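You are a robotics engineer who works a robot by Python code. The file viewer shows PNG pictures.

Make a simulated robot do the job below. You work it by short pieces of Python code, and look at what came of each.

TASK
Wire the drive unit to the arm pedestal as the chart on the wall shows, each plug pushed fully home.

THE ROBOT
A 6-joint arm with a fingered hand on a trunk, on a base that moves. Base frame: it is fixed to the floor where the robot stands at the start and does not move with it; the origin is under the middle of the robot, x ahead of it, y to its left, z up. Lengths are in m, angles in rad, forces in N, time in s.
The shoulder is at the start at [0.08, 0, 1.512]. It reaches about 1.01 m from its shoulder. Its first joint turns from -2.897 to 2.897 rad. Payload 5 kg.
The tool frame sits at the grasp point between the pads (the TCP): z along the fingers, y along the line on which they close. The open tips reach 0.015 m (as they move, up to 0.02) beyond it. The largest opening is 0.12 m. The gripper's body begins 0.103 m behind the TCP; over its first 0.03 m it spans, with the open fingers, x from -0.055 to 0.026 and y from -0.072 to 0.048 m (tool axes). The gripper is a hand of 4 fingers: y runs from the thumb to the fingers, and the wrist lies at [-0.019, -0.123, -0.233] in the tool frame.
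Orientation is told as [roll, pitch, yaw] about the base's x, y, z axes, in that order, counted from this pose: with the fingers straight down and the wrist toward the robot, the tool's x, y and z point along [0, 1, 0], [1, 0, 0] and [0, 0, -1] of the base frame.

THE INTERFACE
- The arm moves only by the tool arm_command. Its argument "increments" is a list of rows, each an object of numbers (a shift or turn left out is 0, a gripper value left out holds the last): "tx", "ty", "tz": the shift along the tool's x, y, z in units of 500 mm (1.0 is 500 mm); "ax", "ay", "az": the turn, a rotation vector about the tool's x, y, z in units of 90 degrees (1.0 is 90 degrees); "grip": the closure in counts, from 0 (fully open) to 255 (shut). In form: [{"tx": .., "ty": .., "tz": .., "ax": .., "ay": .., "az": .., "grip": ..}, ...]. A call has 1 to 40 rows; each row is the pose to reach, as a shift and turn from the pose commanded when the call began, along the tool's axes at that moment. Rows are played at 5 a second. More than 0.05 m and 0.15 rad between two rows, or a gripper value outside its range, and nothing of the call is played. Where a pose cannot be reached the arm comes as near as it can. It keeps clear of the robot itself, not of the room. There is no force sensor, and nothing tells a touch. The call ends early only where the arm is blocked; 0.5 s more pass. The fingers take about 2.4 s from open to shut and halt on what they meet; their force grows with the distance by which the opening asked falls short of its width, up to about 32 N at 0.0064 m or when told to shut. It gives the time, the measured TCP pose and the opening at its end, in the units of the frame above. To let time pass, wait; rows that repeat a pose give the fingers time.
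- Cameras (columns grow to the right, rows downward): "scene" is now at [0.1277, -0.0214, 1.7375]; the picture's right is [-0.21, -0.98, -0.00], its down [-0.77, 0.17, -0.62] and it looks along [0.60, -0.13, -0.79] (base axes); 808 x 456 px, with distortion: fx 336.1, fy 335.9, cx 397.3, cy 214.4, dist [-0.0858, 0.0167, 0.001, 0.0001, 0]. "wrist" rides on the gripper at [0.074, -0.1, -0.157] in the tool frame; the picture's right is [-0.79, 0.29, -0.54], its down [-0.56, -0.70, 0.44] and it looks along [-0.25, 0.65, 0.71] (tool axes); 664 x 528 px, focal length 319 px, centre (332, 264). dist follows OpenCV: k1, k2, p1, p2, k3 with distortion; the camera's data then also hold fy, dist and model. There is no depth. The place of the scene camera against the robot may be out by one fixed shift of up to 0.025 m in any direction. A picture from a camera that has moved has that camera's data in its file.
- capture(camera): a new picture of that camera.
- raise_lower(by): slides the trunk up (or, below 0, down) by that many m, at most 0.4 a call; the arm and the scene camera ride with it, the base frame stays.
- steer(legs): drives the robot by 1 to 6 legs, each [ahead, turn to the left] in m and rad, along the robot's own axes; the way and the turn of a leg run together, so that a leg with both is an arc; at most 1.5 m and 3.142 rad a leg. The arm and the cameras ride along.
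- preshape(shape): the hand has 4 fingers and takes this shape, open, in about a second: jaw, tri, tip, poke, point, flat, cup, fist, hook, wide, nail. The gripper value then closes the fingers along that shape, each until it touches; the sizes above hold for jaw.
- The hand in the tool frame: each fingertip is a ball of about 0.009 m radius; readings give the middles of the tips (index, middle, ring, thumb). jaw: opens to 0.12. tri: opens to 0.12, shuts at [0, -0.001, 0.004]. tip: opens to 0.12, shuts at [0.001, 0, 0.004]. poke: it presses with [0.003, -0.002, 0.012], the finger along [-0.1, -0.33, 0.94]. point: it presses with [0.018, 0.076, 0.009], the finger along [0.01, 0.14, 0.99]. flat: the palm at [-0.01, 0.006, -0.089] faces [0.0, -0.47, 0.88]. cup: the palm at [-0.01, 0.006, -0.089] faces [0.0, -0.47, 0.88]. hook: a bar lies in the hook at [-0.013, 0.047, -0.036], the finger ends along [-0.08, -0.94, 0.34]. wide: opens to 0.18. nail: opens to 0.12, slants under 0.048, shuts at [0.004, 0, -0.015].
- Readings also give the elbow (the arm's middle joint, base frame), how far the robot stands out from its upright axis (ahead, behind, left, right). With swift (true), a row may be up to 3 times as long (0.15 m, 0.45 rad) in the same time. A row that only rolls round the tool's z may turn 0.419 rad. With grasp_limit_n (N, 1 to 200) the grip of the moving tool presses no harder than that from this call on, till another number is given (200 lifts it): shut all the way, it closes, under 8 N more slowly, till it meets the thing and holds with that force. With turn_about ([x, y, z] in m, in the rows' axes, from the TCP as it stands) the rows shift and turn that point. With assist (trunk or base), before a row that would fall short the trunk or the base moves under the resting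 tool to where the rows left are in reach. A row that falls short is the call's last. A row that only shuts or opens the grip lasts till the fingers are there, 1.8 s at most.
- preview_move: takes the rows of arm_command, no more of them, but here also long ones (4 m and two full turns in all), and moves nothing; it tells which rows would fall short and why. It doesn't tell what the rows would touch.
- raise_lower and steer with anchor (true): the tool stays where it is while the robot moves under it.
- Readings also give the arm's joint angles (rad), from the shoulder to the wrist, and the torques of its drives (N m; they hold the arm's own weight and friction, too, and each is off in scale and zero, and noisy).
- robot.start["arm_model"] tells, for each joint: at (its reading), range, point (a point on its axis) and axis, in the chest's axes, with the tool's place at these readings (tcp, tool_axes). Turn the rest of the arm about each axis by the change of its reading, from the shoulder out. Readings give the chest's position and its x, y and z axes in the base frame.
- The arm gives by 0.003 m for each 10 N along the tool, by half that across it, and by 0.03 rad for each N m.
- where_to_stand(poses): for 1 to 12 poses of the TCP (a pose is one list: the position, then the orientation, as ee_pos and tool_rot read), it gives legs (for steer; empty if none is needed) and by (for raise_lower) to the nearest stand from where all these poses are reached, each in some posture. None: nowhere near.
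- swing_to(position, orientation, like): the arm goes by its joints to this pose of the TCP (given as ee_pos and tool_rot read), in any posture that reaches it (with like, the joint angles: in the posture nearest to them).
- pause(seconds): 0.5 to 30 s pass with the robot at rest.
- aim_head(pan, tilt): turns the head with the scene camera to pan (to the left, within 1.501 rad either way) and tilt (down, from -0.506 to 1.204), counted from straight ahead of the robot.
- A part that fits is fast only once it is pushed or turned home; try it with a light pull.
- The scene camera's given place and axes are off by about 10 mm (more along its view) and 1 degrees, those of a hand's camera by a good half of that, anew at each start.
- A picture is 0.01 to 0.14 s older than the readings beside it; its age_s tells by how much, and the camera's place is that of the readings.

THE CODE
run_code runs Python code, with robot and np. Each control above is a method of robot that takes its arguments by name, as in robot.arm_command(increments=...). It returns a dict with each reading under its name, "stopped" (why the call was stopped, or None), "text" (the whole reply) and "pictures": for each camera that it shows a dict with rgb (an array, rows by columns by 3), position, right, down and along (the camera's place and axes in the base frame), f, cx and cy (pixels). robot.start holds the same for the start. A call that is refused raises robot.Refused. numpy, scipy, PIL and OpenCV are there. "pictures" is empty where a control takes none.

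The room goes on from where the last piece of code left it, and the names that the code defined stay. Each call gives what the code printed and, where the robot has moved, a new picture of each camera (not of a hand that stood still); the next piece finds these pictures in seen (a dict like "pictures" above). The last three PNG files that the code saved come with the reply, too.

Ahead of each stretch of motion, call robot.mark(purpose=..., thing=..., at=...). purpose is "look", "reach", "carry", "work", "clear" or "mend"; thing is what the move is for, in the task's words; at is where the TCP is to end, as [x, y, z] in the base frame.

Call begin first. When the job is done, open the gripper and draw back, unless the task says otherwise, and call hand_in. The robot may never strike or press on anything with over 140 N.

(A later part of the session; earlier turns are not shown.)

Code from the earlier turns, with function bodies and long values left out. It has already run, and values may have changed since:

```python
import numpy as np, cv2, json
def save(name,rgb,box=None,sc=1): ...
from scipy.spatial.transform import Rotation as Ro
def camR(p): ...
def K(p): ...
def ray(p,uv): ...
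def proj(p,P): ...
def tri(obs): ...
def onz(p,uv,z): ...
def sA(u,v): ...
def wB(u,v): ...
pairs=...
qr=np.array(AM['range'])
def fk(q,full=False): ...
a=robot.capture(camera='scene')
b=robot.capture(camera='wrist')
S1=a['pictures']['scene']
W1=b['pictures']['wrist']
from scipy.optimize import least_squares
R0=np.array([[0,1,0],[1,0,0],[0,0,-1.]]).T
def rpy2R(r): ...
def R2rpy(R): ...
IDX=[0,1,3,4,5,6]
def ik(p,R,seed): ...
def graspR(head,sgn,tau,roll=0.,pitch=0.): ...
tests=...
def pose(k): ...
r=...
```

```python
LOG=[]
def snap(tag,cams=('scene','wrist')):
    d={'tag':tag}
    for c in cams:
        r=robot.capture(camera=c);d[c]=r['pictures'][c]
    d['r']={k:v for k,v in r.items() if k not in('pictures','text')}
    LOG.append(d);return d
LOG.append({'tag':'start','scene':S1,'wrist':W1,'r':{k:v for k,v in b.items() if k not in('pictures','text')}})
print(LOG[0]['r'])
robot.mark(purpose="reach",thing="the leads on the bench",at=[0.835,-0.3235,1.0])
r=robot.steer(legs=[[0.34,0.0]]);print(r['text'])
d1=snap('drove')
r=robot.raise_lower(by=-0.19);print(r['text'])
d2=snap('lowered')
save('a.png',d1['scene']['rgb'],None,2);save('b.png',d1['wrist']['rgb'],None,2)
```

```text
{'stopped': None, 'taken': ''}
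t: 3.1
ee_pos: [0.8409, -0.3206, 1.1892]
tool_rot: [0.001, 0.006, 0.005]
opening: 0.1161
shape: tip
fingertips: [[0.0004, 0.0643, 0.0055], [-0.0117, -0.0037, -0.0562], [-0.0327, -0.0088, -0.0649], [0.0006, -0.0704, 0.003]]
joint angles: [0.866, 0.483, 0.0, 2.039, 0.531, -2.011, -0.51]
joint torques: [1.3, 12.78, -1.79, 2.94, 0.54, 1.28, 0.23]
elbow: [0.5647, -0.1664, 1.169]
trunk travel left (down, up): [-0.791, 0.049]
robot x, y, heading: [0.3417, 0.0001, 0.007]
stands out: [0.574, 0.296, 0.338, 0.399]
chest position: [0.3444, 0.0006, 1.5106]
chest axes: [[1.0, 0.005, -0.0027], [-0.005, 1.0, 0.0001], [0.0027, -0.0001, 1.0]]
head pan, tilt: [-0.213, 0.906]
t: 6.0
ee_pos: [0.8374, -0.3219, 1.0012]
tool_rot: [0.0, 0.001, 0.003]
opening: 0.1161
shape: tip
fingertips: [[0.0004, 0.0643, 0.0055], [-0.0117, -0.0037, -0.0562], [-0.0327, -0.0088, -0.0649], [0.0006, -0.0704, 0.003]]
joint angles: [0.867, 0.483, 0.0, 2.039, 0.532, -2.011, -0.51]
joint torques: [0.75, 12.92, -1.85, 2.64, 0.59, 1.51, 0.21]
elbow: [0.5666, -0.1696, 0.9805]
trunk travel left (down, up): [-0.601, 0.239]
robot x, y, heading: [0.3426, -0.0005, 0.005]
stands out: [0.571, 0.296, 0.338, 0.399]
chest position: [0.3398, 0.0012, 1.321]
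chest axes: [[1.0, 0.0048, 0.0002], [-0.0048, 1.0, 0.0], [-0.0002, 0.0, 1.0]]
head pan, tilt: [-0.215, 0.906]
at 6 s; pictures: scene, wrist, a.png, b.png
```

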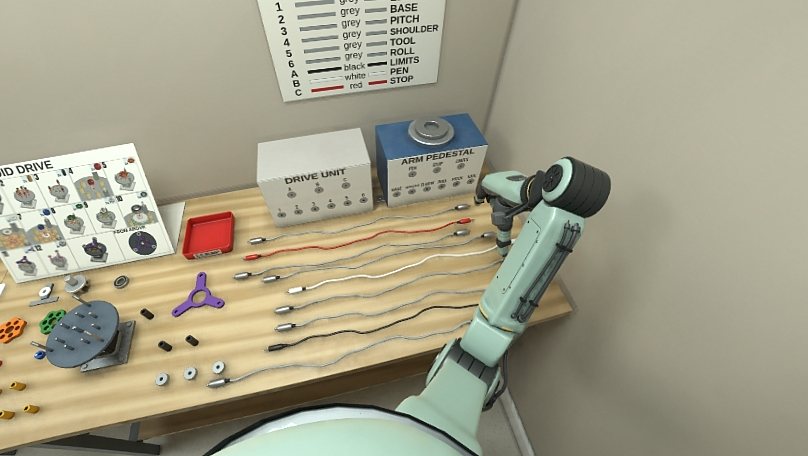

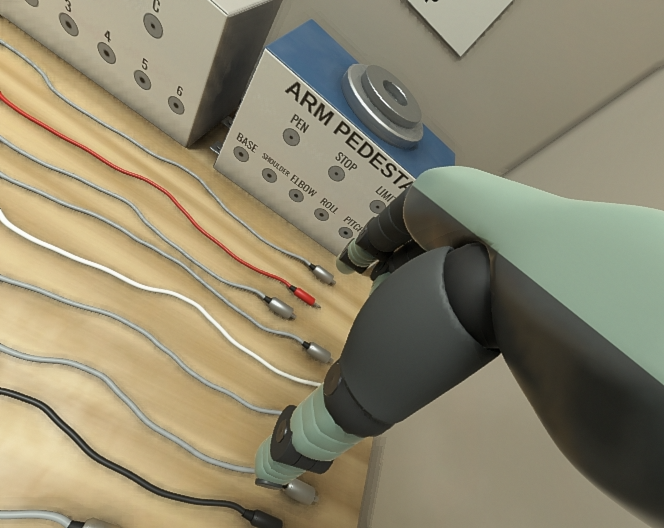

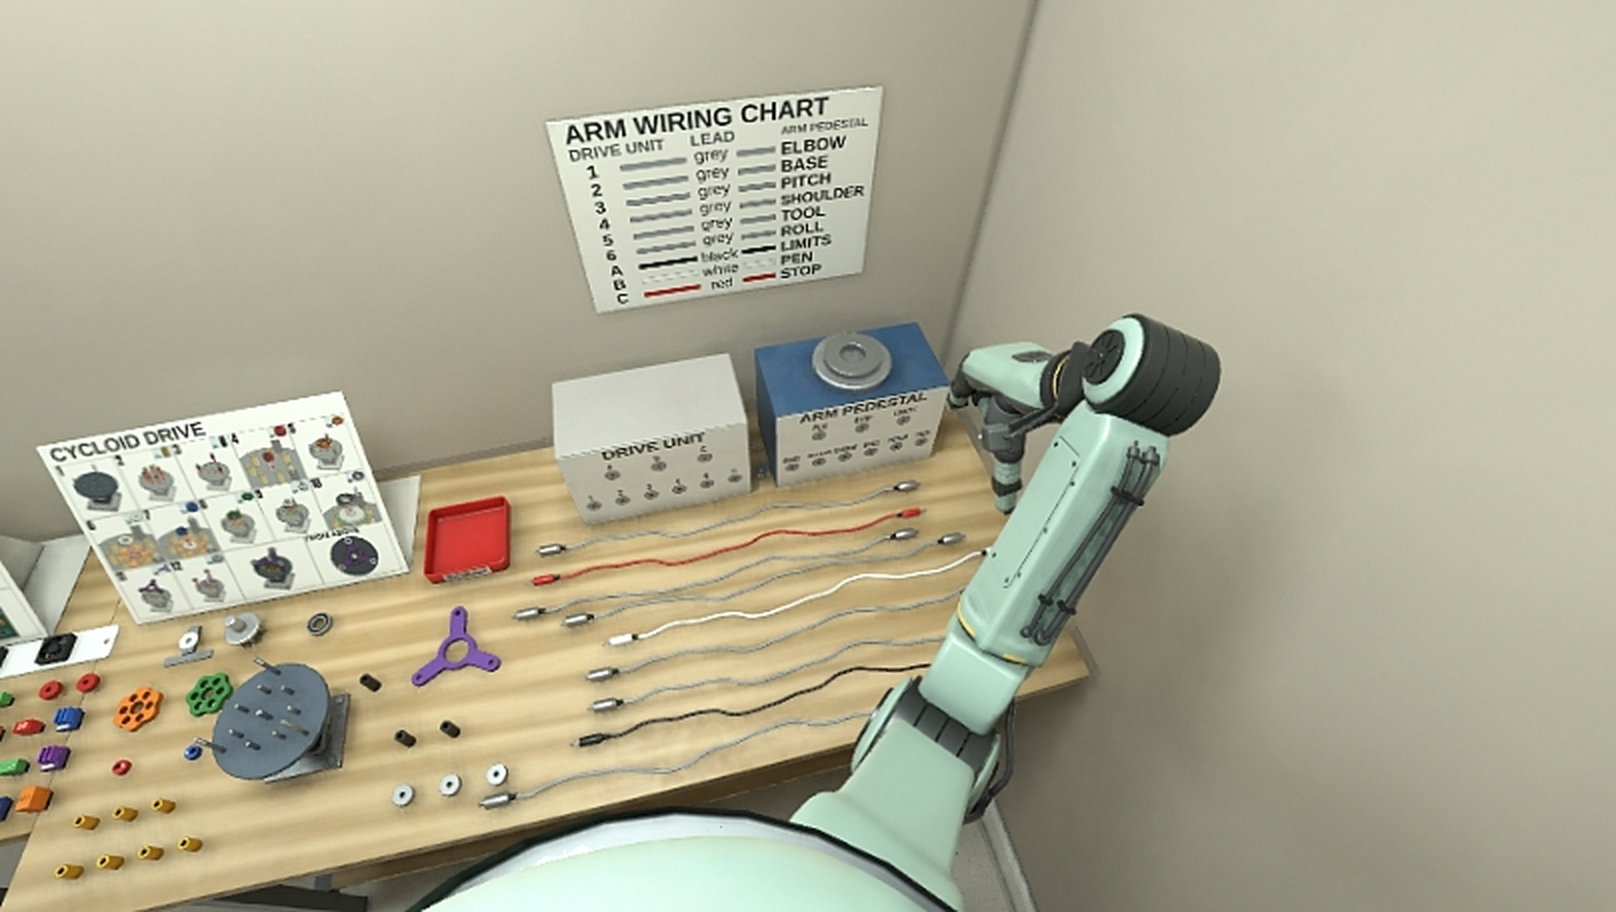

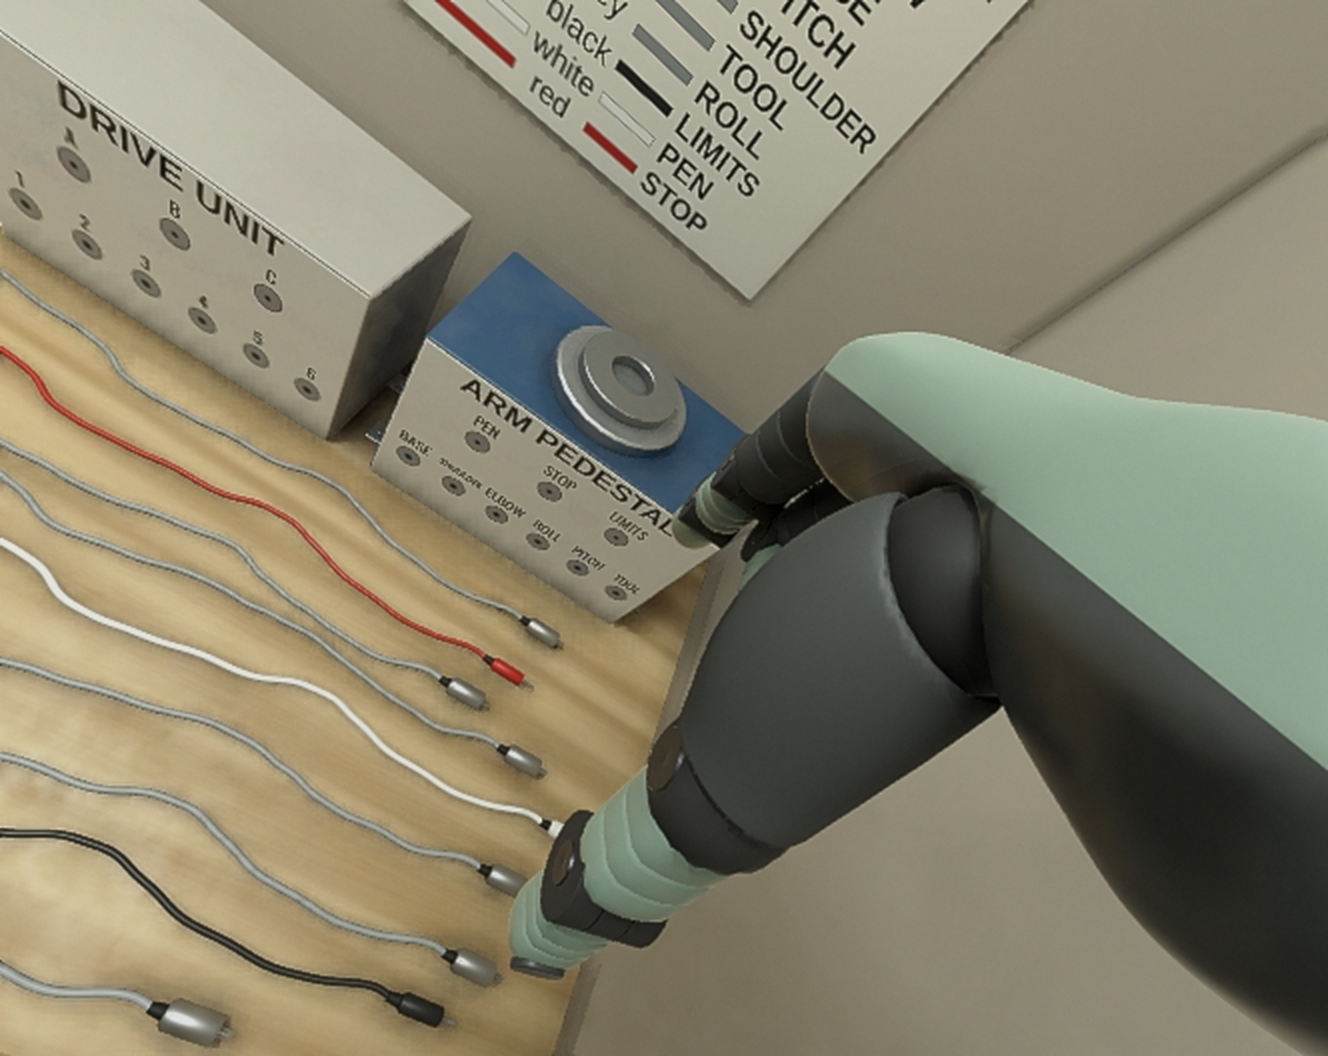

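```python
LOG[0]['r']=dict(ee_pos=[0.4953,-0.3235,1.1896],tool_rot=[0,0,0])
LOG[1]['r']=dict(ee_pos=[0.8409,-0.3206,1.1892],tool_rot=[0.001,0.006,0.005])
LOG[2]['r']={k:v for k,v in r.items() if k not in('pictures','text')}
for d in LOG: print({k:v for k,v in d['wrist'].items() if k!='rgb'});print({k:v for k,v in d['scene'].items() if k!='rgb'})
save('a.png',d2['wrist']['rgb'],(40,0,400,260),4)
save('b.png',d2['wrist']['rgb'],(220,240,380,380),8)
save('c.png',d2['scene']['rgb'],(180,110,510,400),4)
```

```text
{'position': array([ 0.3953, -0.2517,  1.3476]), 'right': array([ 0.2886, -0.7898,  0.5411]), 'down': array([-0.7   , -0.5596, -0.4435]), 'along': array([ 0.6532, -0.2507, -0.7145]), 'f': 319.2, 'cx': 332.0, 'cy': 264.0, 'age_s': 0.114}
{'position': array([ 0.1275, -0.0215,  1.7376]), 'right': array([-0.2122, -0.9772, -0.0001]), 'down': array([-0.7695,  0.1672, -0.6164]), 'along': array([ 0.6024, -0.1307, -0.7874]), 'f': 336.1, 'cx': 397.3, 'cy': 214.4, 'fy': 335.9, 'dist': array([-0.0858,  0.0167,  0.001 ,  0.0001,  0.    ]), 'model': 'radial', 'age_s': 0.12}
{'position': array([ 0.7402, -0.2484,  1.3461]), 'right': array([ 0.2952, -0.7885,  0.5396]), 'down': array([-0.6996, -0.5629, -0.44  ]), 'along': array([ 0.6506, -0.2476, -0.7178]), 'f': 319.2, 'cx': 332.0, 'cy': 264.0, 'age_s': 0.127}
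{'position': array([ 0.4728, -0.02  ,  1.7372]), 'right': array([-0.2072, -0.9783,  0.0004]), 'down': array([-0.7719,  0.1632, -0.6144]), 'along': array([ 0.601 , -0.1277, -0.789 ]), 'f': 336.1, 'cx': 397.3, 'cy': 214.4, 'fy': 335.9, 'dist': array([-0.0858,  0.0167,  0.001 ,  0.0001,  0.    ]), 'model': 'radial', 'age_s': 0.099}
{'position': array([ 0.7368, -0.2484,  1.1588]), 'right': array([ 0.2929, -0.7879,  0.5418]), 'down': array([-0.6969, -0.5639, -0.4432]), 'along': array([ 0.6547, -0.2476, -0.7142]), 'f': 319.2, 'cx': 332.0, 'cy': 264.0, 'age_s': 0.095}
{'position': array([ 0.4674, -0.0198,  1.5479]), 'right': array([-0.2075, -0.9782,  0.    ]), 'down': array([-0.7702,  0.1634, -0.6165]), 'along': array([ 0.6031, -0.1279, -0.7873]), 'f': 336.1, 'cx': 397.3, 'cy': 214.4, 'fy': 335.9, 'dist': array([-0.0858,  0.0167,  0.001 ,  0.0001,  0.    ]), 'model': 'radial', 'age_s': 0.101}
at 6 s; pictures: a.png, b.png, c.png
```

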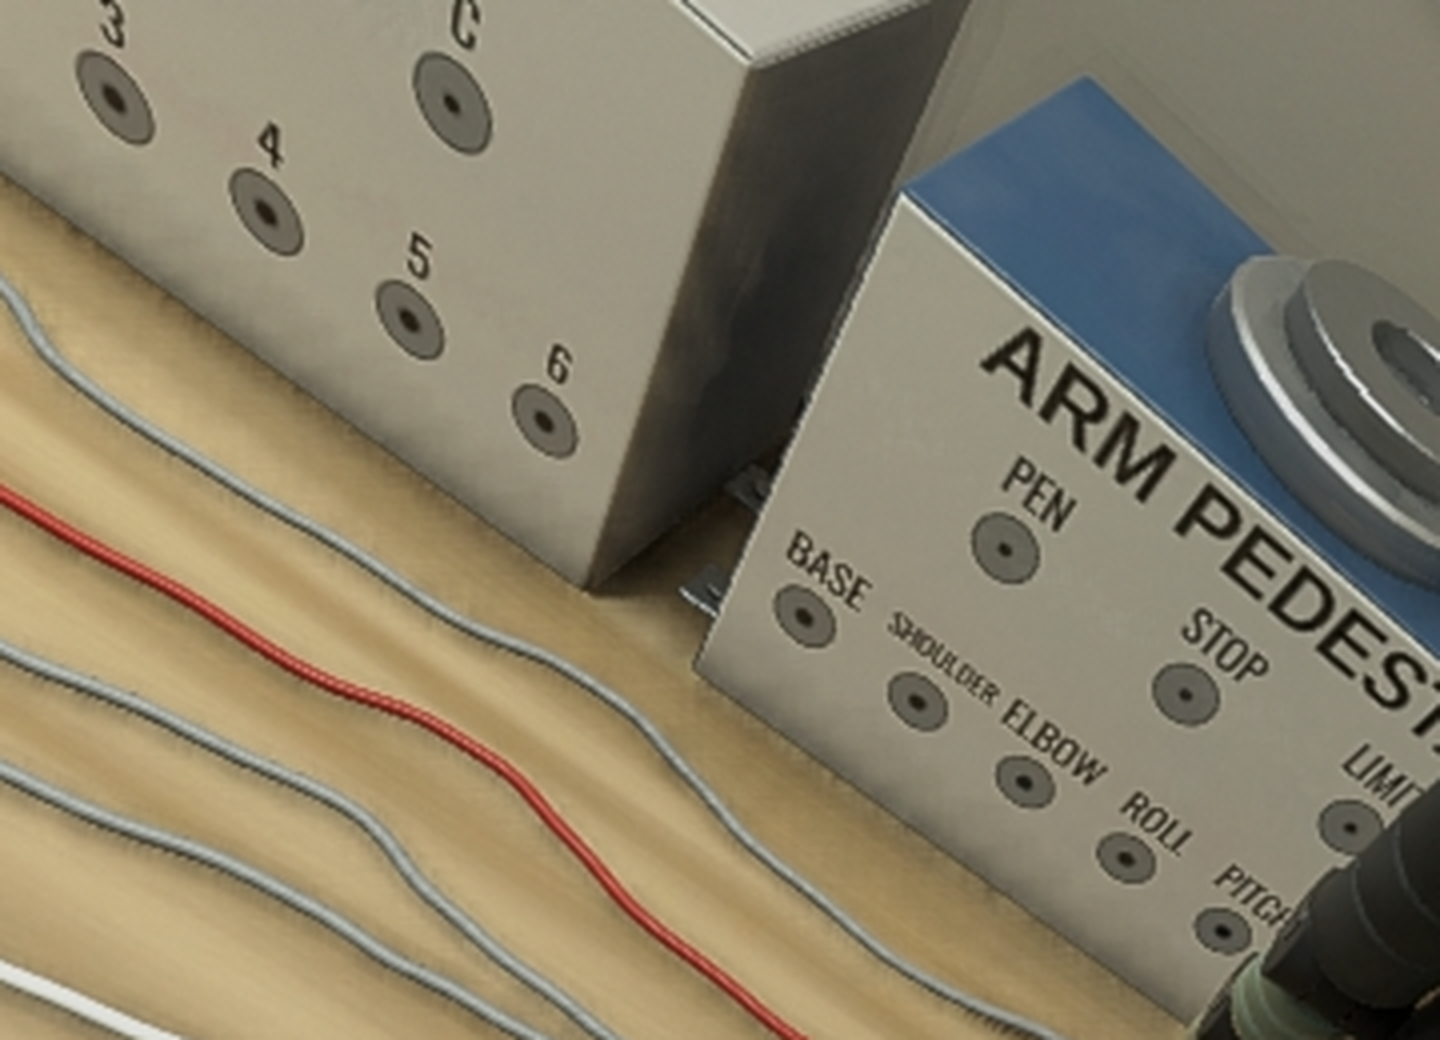

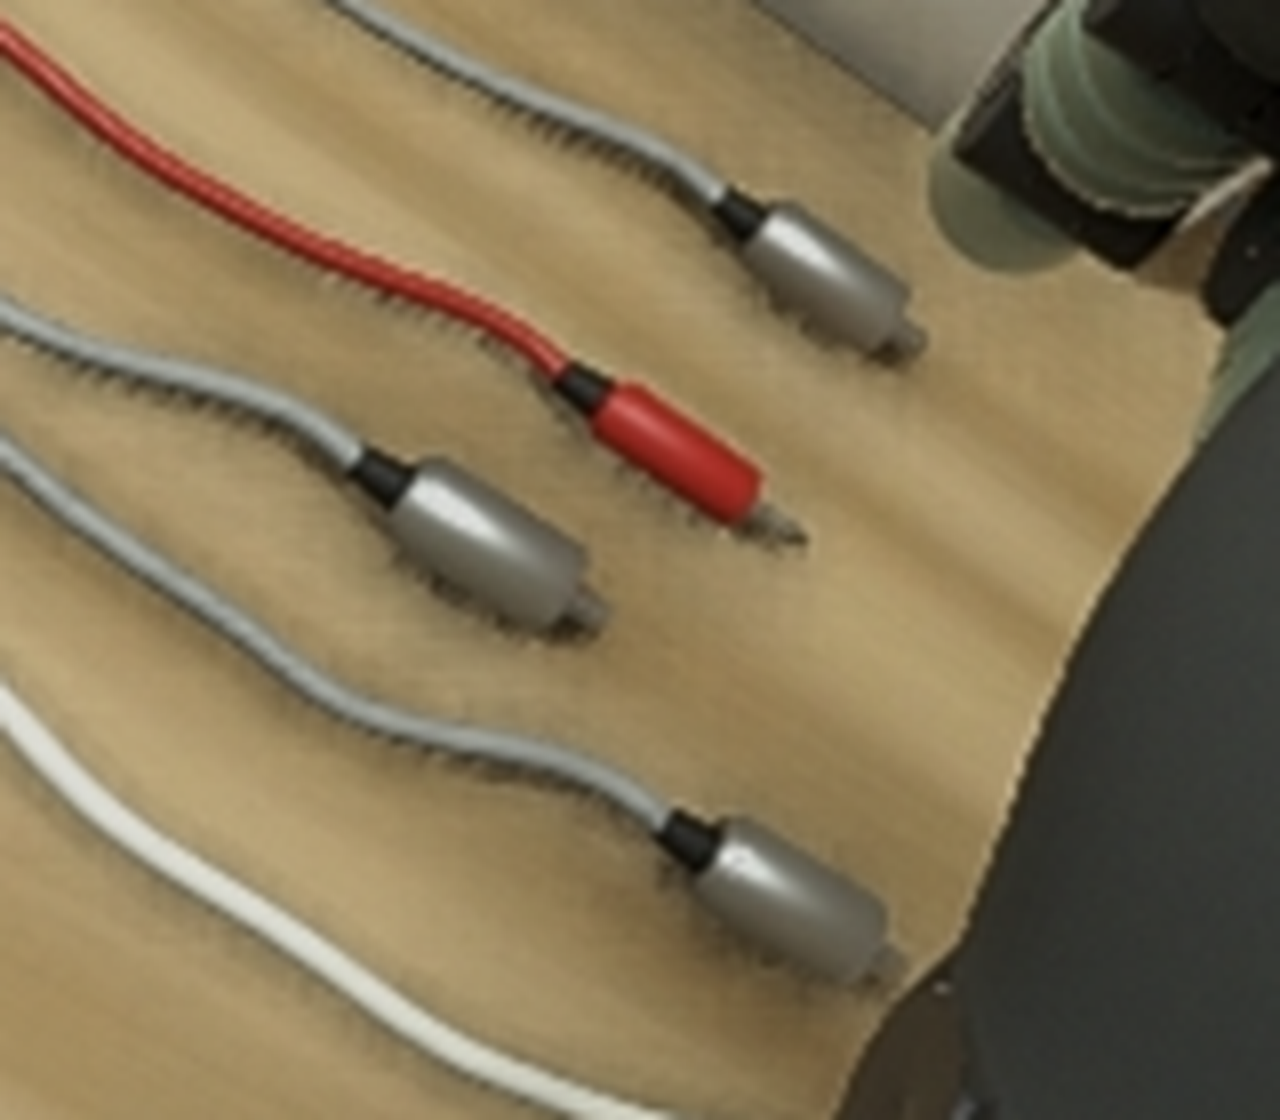

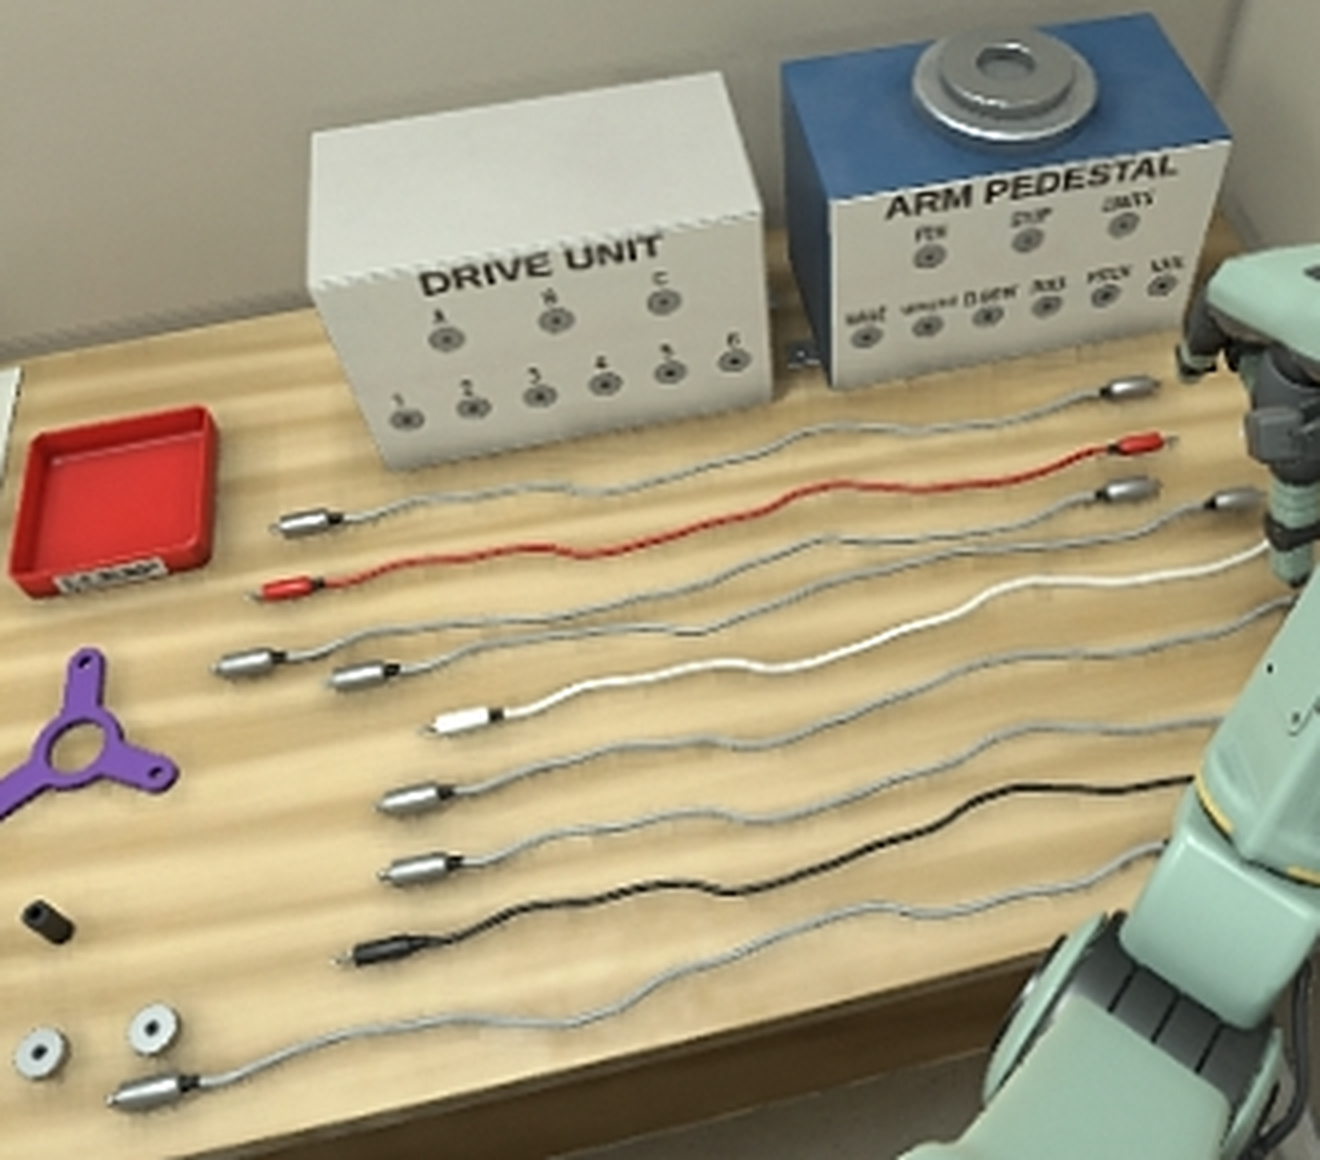

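```python
from scipy.ndimage import map_coordinates, gaussian_filter
DUn=['1','2','3','4','5','6','A','B','C'];PDn=['BASE','SHOULDER','ELBOW','ROLL','PITCH','TOOL','PEN','STOP','LIMITS']
def gray(p): return np.asarray(p['rgb'],float).mean(2)
def hit_plane(p,uv,P0,n):
    o,d=ray(p,uv);return o+d*((P0-o)@n)/(d@n)
def find_socket(p,P,search=0.008,upper=False,Rr=0.0115,mask=None):
    """P: approx 3D centre. returns uv, score"""
    st=0.0005;N=int((Rr+0.003+search)/st);g=np.arange(-N,N+1)*st
    Y,Z=np.meshgrid(g,g);Q=np.c_[np.zeros(Y.size),-Y.ravel(),-Z.ravel()]+P
    uv=proj(p,Q);H,Wd=p['rgb'].shape[:2]
    c=proj(p,P)[0]
    if not(6<c[0]<Wd-6 and 6<c[1]<H-6) or (P-p['position'])@p['along']<0.02: return None,0
    im=map_coordinates(gray(p),[uv[:,1],uv[:,0]],order=1,mode='nearest').reshape(Y.shape).astype(np.float32)
    M=int((Rr+0.003)/st);g2=np.arange(-M,M+1)*st;rr=np.hypot(*np.meshgrid(g2,g2))
    rh=0.002 if upper else 0.003
    T=np.where(rr<rh,0.15,np.where(rr<Rr-0.001,0.68,np.where(rr<Rr,0.5,1.))).astype(np.float32)
    px=np.linalg.norm(P-p['position'])/p['f']
    T=gaussian_filter(T,0.5*px/st)
    res=cv2.matchTemplate(im,T,cv2.TM_CCOEFF_NORMED)
    i,j=np.unravel_index(res.argmax(),res.shape);sc=res[i,j]
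    if not(0<i<res.shape[0]-1 and 0<j<res.shape[1]-1): return None,0
    di=0.5*(res[i-1,j]-res[i+1,j])/(res[i-1,j]-2*sc+res[i+1,j]);dj=0.5*(res[i,j-1]-res[i,j+1])/(res[i,j-1]-2*sc+res[i,j+1])
    X=P+np.array([0,-(j+dj+M-N)*st,-(i+di+M-N)*st])
    return proj(p,X)[0],float(sc)
# rough start
def sockets(g):
    out={}
    for names,(x,y,z,yaw) in ((DUn,g[0:4]),(PDn,g[4:8])):
        e=np.array([np.sin(yaw),-np.cos(yaw),0]);c=np.array([x,y,z])
        for i in range(6): out[names[i]]=c+e*(i-2.5)*g[8]
        for i in range(3): out[names[6+i]]=c+e*(i-1)*g[9]+np.array([0,0,g[10]])
    return out
man={(0,'scene'):{k:sA(*pairs[k][0]) for k in DUn+PDn},(0,'wrist'):{k:wB(*pairs[k][1]) for k in DUn+PDn},
(1,'wrist'):{k:(u/2-.5,v/2-.5) for k,(u,v) in {'1':(25,203),'2':(87,245),'3':(146,283),'4':(202,320),'5':(255,355),'6':(307,389),'A':(74,165),'B':(175,233),'C':(268,297),'BASE':(408,456),'SHOULDER':(453,486),'ELBOW':(496,514),'ROLL':(538,541),'PITCH':(577,567),'TOOL':(616,592),'PEN':(477,441),'STOP':(549,490),'LIMITS':(616,537)}.items()},
(1,'scene'):{k:(u/2-.5,v/2-.5) for k,(u,v) in {'1':(594,505),'2':(622,500),'3':(651,494),'4':(679,489),'5':(707,483),'6':(734,478),'A':(612,474),'B':(658,465),'C':(704,457),'BASE':(791,466),'SHOULDER':(818,461),'ELBOW':(844,456),'ROLL':(870,451),'PITCH':(895,446),'TOOL':(921,441),'PEN':(819,435),'STOP':(861,427),'LIMITS':(903,419)}.items()},
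(2,'wrist'):{k:(40+u/4-.5,v/4-.5) for k,(u,v) in {'3':(114,97),'4':(266,211),'5':(409,319),'6':(544,421),'C':(452,103),'BASE':(804,616),'SHOULDER':(917,701),'ELBOW':(1025,781),'ROLL':(1125,858),'PITCH':(1222,930),'PEN':(1005,548),'STOP':(1186,693)}.items()},
(2,'scene'):{k:(180+u/4-.5,110+v/4-.5) for k,(u,v) in {'1':(406,418),'2':(473,406),'3':(539,394),'4':(604,383),'5':(670,371),'6':(734,359),'A':(446,338),'B':(555,319),'C':(664,301),'BASE':(866,336),'SHOULDER':(927,325),'ELBOW':(987,314),'ROLL':(1046,304),'PITCH':(1104,294),'TOOL':(1162,284),'PEN':(929,255),'STOP':(1027,239),'LIMITS':(1123,223)}.items()}}
OBS={}
for (i,c),m in man.items():
    p=LOG[i][c];o={}
    for k,uv in m.items():
        P=hit_plane(p,uv,np.array([1.12,0,0]),np.array([1.,0,0]))
        u2,sc=find_socket(p,P,0.005,k in('A','B','C','PEN','STOP','LIMITS'))
        if u2 is not None and sc>0.6:o[k]=u2
    OBS[(i,c)]=o;print(i,c,len(o),np.mean([o[k]-np.array(m[k]) for k in o],0))
def corr(p,m,e=np.zeros(6)):
    R=camR(p);q=dict(p);v=m+e
    q['position']=p['position']+R@v[:3];R2=R@Ro.from_rotvec(v[3:6]).as_matrix()
    q['right'],q['down'],q['along']=R2.T;return q
G=np.array([1.12,.07,.82,0,1.12,-.27,.82,0,.047,.071,.075]);MW=np.zeros(6);MS=np.zeros(6);ERR={}
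def bundle(verbose=True):
    global G,MW,MS,ERR
    keys=[k for k in OBS if len(OBS[k])>0]
    def f(x):
        g=x[:11];mw=x[11:17];ms=x[17:23];S=sockets(g);res=[mw[:3]/.005,mw[3:]/.008,ms[:3]/.015,ms[3:]/.015,[(g[2]-g[6])/.0003]]
        for n,k in enumerate(keys):
            e=x[23+6*n:29+6*n];p=corr(LOG[k[0]][k[1]],mw if k[1]=='wrist' else ms,e)
            nm=list(OBS[k]);res.append(((proj(p,[S[a] for a in nm])-np.array([OBS[k][a] for a in nm]))/0.2).ravel())
            w=3 if k[0]<2 else 1
            res+= [e[:3]/(.0008*w),e[3:]/(.002*(1.5 if w>1 else 1))]
        return np.concatenate(res)
    x0=np.r_[G,MW,MS,np.concatenate([ERR.get(k,np.zeros(6)) for k in keys])]
    r=least_squares(f,x0,x_scale=0.01,loss='soft_l1',f_scale=2.)
    x=r.x;G=x[:11];MW=x[11:17];MS=x[17:23];ERR={k:x[23+6*n:29+6*n] for n,k in enumerate(keys)}
    sd=np.sqrt(np.diag(np.linalg.inv(r.jac.T@r.jac)))
    if verbose:
        print('G',G,'\nsd',sd[:11],'\nMW',MW,sd[11:17],'\nMS',MS,sd[17:23],'rms',np.sqrt(np.mean(r.fun**2)))
bundle()
for k in ERR: print(k,ERR[k])
```

```text
0 scene 18 [0.2118 0.4072]
0 wrist 18 [0.0326 0.4153]
1 wrist 18 [0.1906 0.4234]
1 scene 17 [0.3703 0.4996]
2 wrist 12 [0.1739 0.4117]
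2 scene 18 [0.2527 0.4892]
G [ 1.0811  0.0317  0.8548  0.0183  1.0868 -0.2874  0.8549  0.0184  0.0449  0.0698  0.0698] 
sd [0.0054 0.0054 0.0053 0.0057 0.0053 0.0053 0.0053 0.0057 0.0002 0.0003 0.0004] 
MW [-0.0008  0.0001  0.0009  0.0073  0.0072 -0.0065] [0.0048 0.0048 0.0048 0.004  0.0031 0.0042] 
MS [ 0.0033 -0.004  -0.0097  0.0124  0.0244  0.0066] [0.0056 0.0058 0.0054 0.0038 0.0042 0.0046] rms 0.24888749662271165
(0, 'scene') [ 0.0002  0.      0.0001  0.0002  0.0002 -0.0003]
(0, 'wrist') [-0.0002 -0.0006  0.0006  0.0002  0.0004 -0.0004]
(1, 'wrist') [ 0.0001  0.0002 -0.0012  0.0012  0.0003 -0.0008]
(1, 'scene') [ 0.0001  0.0004 -0.0007 -0.0003  0.0003  0.0001]
(2, 'wrist') [-0.      0.      0.0001 -0.0002  0.0001  0.0002]
(2, 'scene') [-0.     -0.0001  0.      0.0002  0.0001  0.0002]
at 6 s; pictures: none, as the robot has not moved
```

```python
def cam(i,c='wrist'):
    if i<0:i+=len(LOG)
    return corr(LOG[i][c],MW if c=='wrist' else MS,ERR.get((i,c),np.zeros(6)))
def sC(u,v): return (180+u/4-.4,110+v/4-.4)
def w2a(u,v): return (40+u/4-.4,v/4-.4)
def w2b(u,v): return (220+u/8-.45,240+v/8-.45)
def h2(u,v): return (u/2-.25,v/2-.25)
pts={'DU_br':[(0,'wrist',wB(747,412)),(1,'wrist',h2(329,438)),(2,'wrist',w2a(590,592)),(2,'scene',sC(772,402))],
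'P_bl':[(0,'wrist',wB(788,444)),(1,'wrist',h2(371,466)),(2,'wrist',w2a(696,668)),(2,'scene',sC(835,389))],
'P_tl':[(0,'wrist',wB(890,270)),(1,'wrist',h2(426,338)),(2,'wrist',w2a(902,190)),(2,'scene',sC(832,200))],
'P_tlb':[(0,'wrist',wB(951,205)),(1,'wrist',h2(515,252)),(2,'wrist',w2a(1086,76)),(2,'scene',sC(780,64))],
'P_tr':[(0,'wrist',wB(1176,511)),(0,'scene',sA(796,506)),(2,'scene',sC(1231,140))],
'DU_tl':[(0,'scene',sA(142,603)),(2,'scene',sC(308,283))],
'g1R_boot':[(1,'wrist',h2(522,619)),(2,'wrist',w2b(718,200)),(2,'scene',sC(1102,392))],
'rR_boot':[(1,'wrist',h2(485,657)),(2,'wrist',w2b(562,377)),(2,'scene',sC(1110,450))],
'g2R_boot':[(1,'wrist',h2(440,678)),(2,'wrist',w2b(357,460)),(2,'scene',sC(1096,495))],
'g3R_boot':[(1,'wrist',h2(497,746)),(2,'wrist',w2b(665,823)),(2,'scene',sC(1204,505))]}
for k,l in pts.items(): print(k,*tri([(cam(i,c),uv) for i,c,uv in l]))
for nm,uvs in {'g1R':[(718,200),(757,228),(885,320),(920,342)],'rR':[(562,377),(604,402),(745,500),(806,541)],'g2R':[(357,460),(404,490),(560,595),(602,620)]}.items():
    P=[onz(cam(2),w2b(*u),0.798) for u in uvs];print(nm,np.array(P)[:,:2].ravel(),np.linalg.norm(np.diff(P,axis=0),axis=1))
print('table right edge',[onz(cam(1,'scene'),h2(*u),0.79) for u in [(1090,675),(1070,630),(955,410)]],[onz(cam(2),u,0.79) for u in [(360,520),(372,445)]])
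print('front edge',[onz(cam(2,'scene'),sC(*u),0.79) for u in [(190,1155),(1040,952)]])
print('wall corner',tri([(cam(0,'scene'),sA(880,10)),(cam(2,'scene'),(519,5))]))
for i,c,uvs in [(0,'scene',[(460,3),(446,110)]),(2,'scene',[(519,3),(489,135)]),(2,'wrist',[(506,175),(660,94)]),(0,'wrist',[(400,175),(600,3)])]:
    print(i,c,[hit_plane(cam(i,c),u,np.array([1.275,0,0]),np.array([1.,0,0])) for u in uvs])
```

```text
DU_br [ 1.0883 -0.1066  0.8017] [0.0028, 0.0011, 0.0012, 0.003]
P_bl [ 1.0828 -0.1506  0.8087] [0.0015, 0.0019, 0.0014, 0.0015]
P_tl [ 1.0838 -0.1509  0.9887] [0.0014, 0.0005, 0.0008, 0.0007]
P_tlb [ 1.2326 -0.1465  0.9874] [0.0001, 0.0007, 0.0008, 0.0009]
P_tr [ 1.0915 -0.4251  0.9877] [0.0011, 0.0012, 0.0016]
DU_tl [1.0717 0.1664 0.9985] [0.0003, 0.0003]
g1R_boot [ 1.0356 -0.3402  0.8097] [0.0006, 0.0013, 0.0007]
rR_boot [ 0.986  -0.3293  0.8066] [0.0006, 0.0006, 0.0006]
g2R_boot [ 0.9478 -0.305   0.8113] [0.0005, 0.0005, 0.0005]
g3R_boot [ 0.9227 -0.3746  0.8125] [0.0005, 0.0003, 0.0003]
g1R [ 1.0452 -0.3419  1.0451 -0.3512  1.045  -0.3822  1.0456 -0.3906] [0.0093 0.031  0.0084]
rR [ 0.9916 -0.3308  0.9922 -0.3395  0.9918 -0.3706  0.9918 -0.3842] [0.0087 0.031  0.0137]
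g2R [ 0.9555 -0.3069  0.9556 -0.316   0.955  -0.3474  0.9554 -0.3558] [0.0091 0.0314 0.0084]
table right edge [array([ 0.6738, -0.5254,  0.79  ]), array([ 0.7439, -0.5279,  0.79  ]), array([ 1.1908, -0.5161,  0.79  ])] [array([ 0.7855, -0.5289,  0.79  ]), array([ 0.8639, -0.5252,  0.79  ])]
front edge [array([0.6598, 0.285 , 0.79  ]), array([ 0.6673, -0.1795,  0.79  ])]
wall corner (array([ 1.2714, -0.5197,  1.3115]), [0.0402, 0.0402])
0 scene [array([ 1.275 , -0.5214,  1.3494]), array([ 1.275 , -0.5251,  0.9247])]
2 scene [array([ 1.275 , -0.525 ,  1.2725]), array([ 1.275 , -0.539 ,  0.8602])]
2 wrist [array([ 1.275 , -0.5224,  1.0073]), array([ 1.275 , -0.5513,  1.1959])]
0 wrist [array([ 1.275, -0.502,  0.899]), array([ 1.275 , -0.5184,  1.417 ])]
at 6 s; pictures: none, as the robot has not moved
```

```python
ZT=0.80
Lp={'g1':((306,523),(342,518)),'r':((288,588),(326,583)),'g2':((245,663),(286,657)),'g3':((360,676),(400,669)),'w':((462,720),(503,714)),'g4':((412,799),(455,792)),'g5':((416,869),(462,861)),'k':((382,951),(428,942)),'g6':((148,1091),(200,1081))}
PL={}
for k,(a,b) in Lp.items():
    A=onz(cam(2,'scene'),sC(*a),ZT+.009);B=onz(cam(2,'scene'),sC(*b),ZT+.009);PL[k+'L']=A;print(k,A,np.degrees(np.arctan2(*(A-B)[1::-1])).round(1))
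for k in ['g1R','rR','g2R','g3R','wR','g4R','g5R','kR','g6R']:
    PL[k]=onz(cam(0),wB(*pairs[k][1]),ZT+.009);print(k,PL[k],onz(cam(0,'scene'),sA(*pairs[k][0]),ZT+.009))
from scipy.interpolate import PchipInterpolator
from scipy.spatial.transform import Slerp
ST={'r':LOG[2]['r']}
CMD={'p':np.array(ST['r']['ee_pos']),'R':rpy2R(ST['r']['tool_rot']),'g':0}
def meas(): return np.array(ST['r']['ee_pos']),rpy2R(ST['r']['tool_rot'])
def plan(wps,v=0.04,w=0.12,ease=True,smooth=0.03):
    """wps: list of (p,R,grip or None). returns list of (p,R,g)"""
    P=[CMD['p']]+[np.array(a[0],float) for a in wps];Rs=[CMD['R']]+[a[1] for a in wps];Gs=[CMD['g']]
    for a in wps: Gs.append(a[2] if len(a)>2 and a[2] is not None else Gs[-1])
    vs=[a[3] if len(a)>3 else v for a in wps]
    ds=[max(np.linalg.norm(P[i+1]-P[i])/vs[i],Ro.from_matrix(Rs[i].T@Rs[i+1]).magnitude()/w,abs(Gs[i+1]-Gs[i])/22.,1e-3) for i in range(len(wps))]
    t=np.r_[0,np.cumsum(ds)];T=t[-1]
    for n in range(max(1,int(np.ceil(T-1e-6))),60):
        u=np.arange(1,n+1)/n
        if ease and n>=4:
            sp=np.minimum(1,np.minimum(np.arange(1,n+1),np.arange(n,0,-1))/2.2);u=np.cumsum(sp)/sp.sum()
        tt=np.clip(u*T,0,T)
        pp=(PchipInterpolator(t,np.array(P))(tt) if len(P)>2 else np.array([np.interp(tt,t,np.array(P)[:,i]) for i in range(3)]).T)
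        RR=Slerp(t,Ro.from_matrix(np.array(Rs)))(tt).as_matrix();gg=np.interp(tt,t,Gs)
        dp=np.linalg.norm(np.diff(np.vstack([P[0],pp]),axis=0),axis=1).max()
        al=np.array([Rs[0]]+list(RR));dr=max(Ro.from_matrix(al[i].T@al[i+1]).magnitude() for i in range(n))
        if dp<0.0485 and dr<0.146: break
    return list(zip(pp,RR,gg))
def rows_of(path):
    out=[]
    for p,R,g in path:
        t=CMD['R'].T@(p-CMD['p'])/0.5;a=Ro.from_matrix(CMD['R'].T@R).as_rotvec()/(np.pi/2)
        out.append(dict(tx=float(t[0]),ty=float(t[1]),tz=float(t[2]),ax=float(a[0]),ay=float(a[1]),az=float(a[2]),grip=float(round(g,1))))
    return out
def preview(path): print(len(path),'rows;',robot.preview_move(increments=rows_of(path[:40]))['text'])
TRACE=[]
def play(path,quiet=False,**kw):
    for i in range(0,len(path),40):
        pa=path[i:i+40]
        r=robot.arm_command(increments=rows_of(pa),**kw)
        ST['r']={k:v for k,v in r.items() if k not in('pictures','text')};ST['text']=r['text']
        CMD['p'],CMD['R'],CMD['g']=np.array(pa[-1][0]),pa[-1][1],pa[-1][2]
        p,R=meas();e=p-CMD['p'];er=Ro.from_matrix(R@CMD['R'].T).as_rotvec()
        TRACE.append((dict(CMD),ST['r']))
        if not quiet: print('t',r['t'],'n',len(pa),'pos',p,'err mm',(e*1e3).round(1),'rot err',er.round(3),'open',r['opening'],'tq',r['joint torques'])
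        if r['stopped']:
            print('STOPPED',r['text']);raise RuntimeError('stopped')
    return r
def go(wps,**kw):
    pk={k:kw.pop(k) for k in ('v','w','ease') if k in kw}
    return play(plan(wps,**pk),**kw)
def snap(tag,cams=('wrist',)):
    d={'tag':tag,'r':dict(ST['r']),'cmd':dict(CMD)}
    for c in cams: d[c]=robot.capture(camera=c)['pictures'][c]
    LOG.append(d);return len(LOG)-1
R=graspR(91,1,25,8);print(R)
pa=plan([(PL['g1L']+R@[0,0,-0.075],R,160)]);preview(pa)
```

```text
g1 [1.0427 0.2241 0.809 ] 87.5
r [0.9923 0.2345 0.809 ] 86.8
g2 [0.9411 0.2599 0.809 ] 87.7
g3 [0.9165 0.1877 0.809 ] 89.4
w [0.8727 0.1263 0.809 ] 87.2
g4 [0.8274 0.1579 0.809 ] 88.1
g5 [0.784 0.157 0.809] 88.5
k [0.7408 0.1772 0.809 ] 89.6
g6 [0.691 0.301 0.809] 89.7
g1R [ 1.0362 -0.3629  0.809 ] [ 1.0395 -0.3639  0.809 ]
rR [ 0.9834 -0.3519  0.809 ] [ 0.9839 -0.3517  0.809 ]
g2R [ 0.9493 -0.3299  0.809 ] [ 0.9509 -0.3291  0.809 ]
g3R [ 0.9245 -0.3981  0.809 ] [ 0.926  -0.3993  0.809 ]
wR [ 0.8892 -0.4619  0.809 ] [ 0.8911 -0.4625  0.809 ]
g4R [ 0.8399 -0.4304  0.809 ] [ 0.8403 -0.4293  0.809 ]
g5R [ 0.7828 -0.4341  0.809 ] [ 0.7835 -0.4327  0.809 ]
kR [ 0.7489 -0.4088  0.809 ] [ 0.7501 -0.4092  0.809 ]
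g6R [ 0.7033 -0.2902  0.809 ] [ 0.7044 -0.2901  0.809 ]
[[ 0.043   0.9901 -0.1335]
 [ 0.9072  0.0173  0.4204]
 [ 0.4185 -0.1392 -0.8975]]
15 rows; every row is in reach
fingertips at the last pose, as now bent (base frame): [[1.114, 0.197, 0.862], [1.055, 0.159, 0.921], [1.05, 0.136, 0.921], [0.982, 0.193, 0.883]]
at 6 s; pictures: scene, wrist
```

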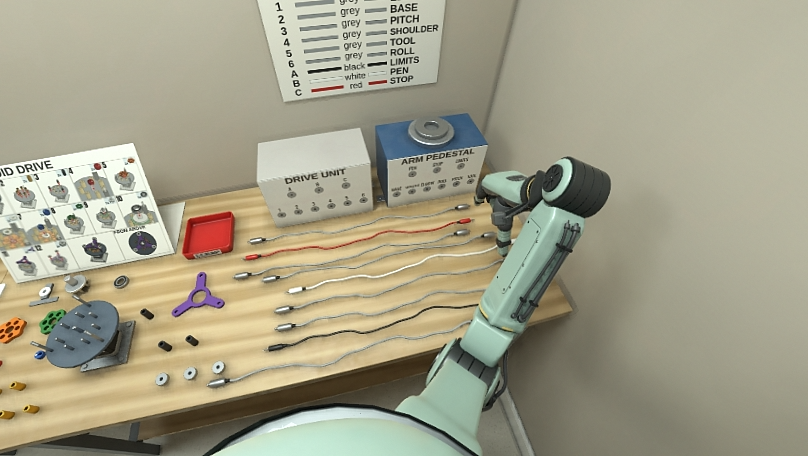

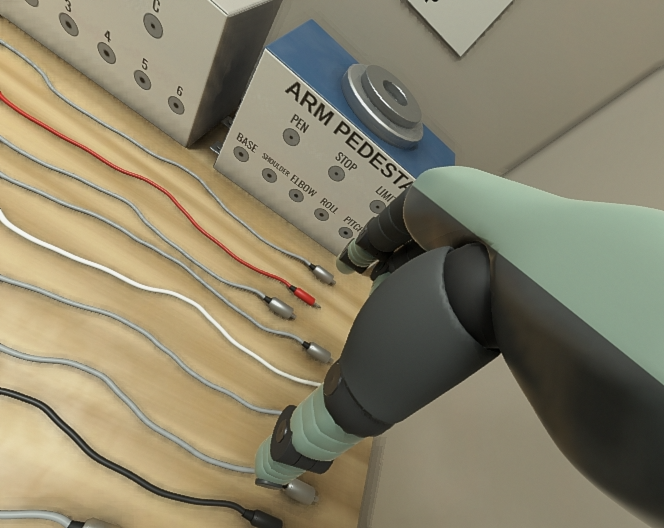

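```python
Rg=graspR(83,1,20,-10)
pre=PL['g1L']+np.array([-0.015,-0.012,0.06])
robot.mark(purpose="reach",thing="left plug of the first grey lead",at=[float(v) for v in PL['g1L']])
mid=np.array([0.945,0.03,0.935])
go([(mid,graspR(86,1,14,-7),150)])
i=snap('mid',('wrist','scene'));print(ST['r']['fingertips'])
save('a.png',LOG[i]['wrist']['rgb'],None,2)
go([(pre,Rg,180)])
i=snap('pre g1L',('wrist','scene'));print(ST['r']['fingertips'])
save('b.png',LOG[i]['wrist']['rgb'],(130,180,430,430),4)
save('c.png',LOG[i]['scene']['rgb'],(170,130,400,330),5)
```

```text
t 9.0 n 10 pos [0.9436 0.0324 0.9329] err mm [-1.4  2.4 -2.1] rot err [0.002 0.004 0.003] open 0.0494 tq [0.83, 9.79, -1.54, 5.2, 0.45, 1.99, 0.19]
[[0.0, 0.0326, 0.0056], [-0.012, -0.0042, -0.0545], [-0.0336, -0.0071, -0.0654], [-0.0003, -0.0355, 0.0032]]
t 10.8 n 6 pos [1.0247 0.217  0.8686] err mm [-3.   4.9 -0.4] rot err [-0.003  0.008  0.003] open 0.0345 tq [1.14, 11.65, -1.78, 5.74, 0.07, 2.34, 0.27]
[[0.0005, 0.0266, 0.0051], [-0.0105, -0.0052, -0.0562], [-0.0336, -0.0071, -0.0654], [0.0005, -0.0275, 0.0035]]
at 11 s; pictures: scene, wrist, a.png, b.png, c.png
```

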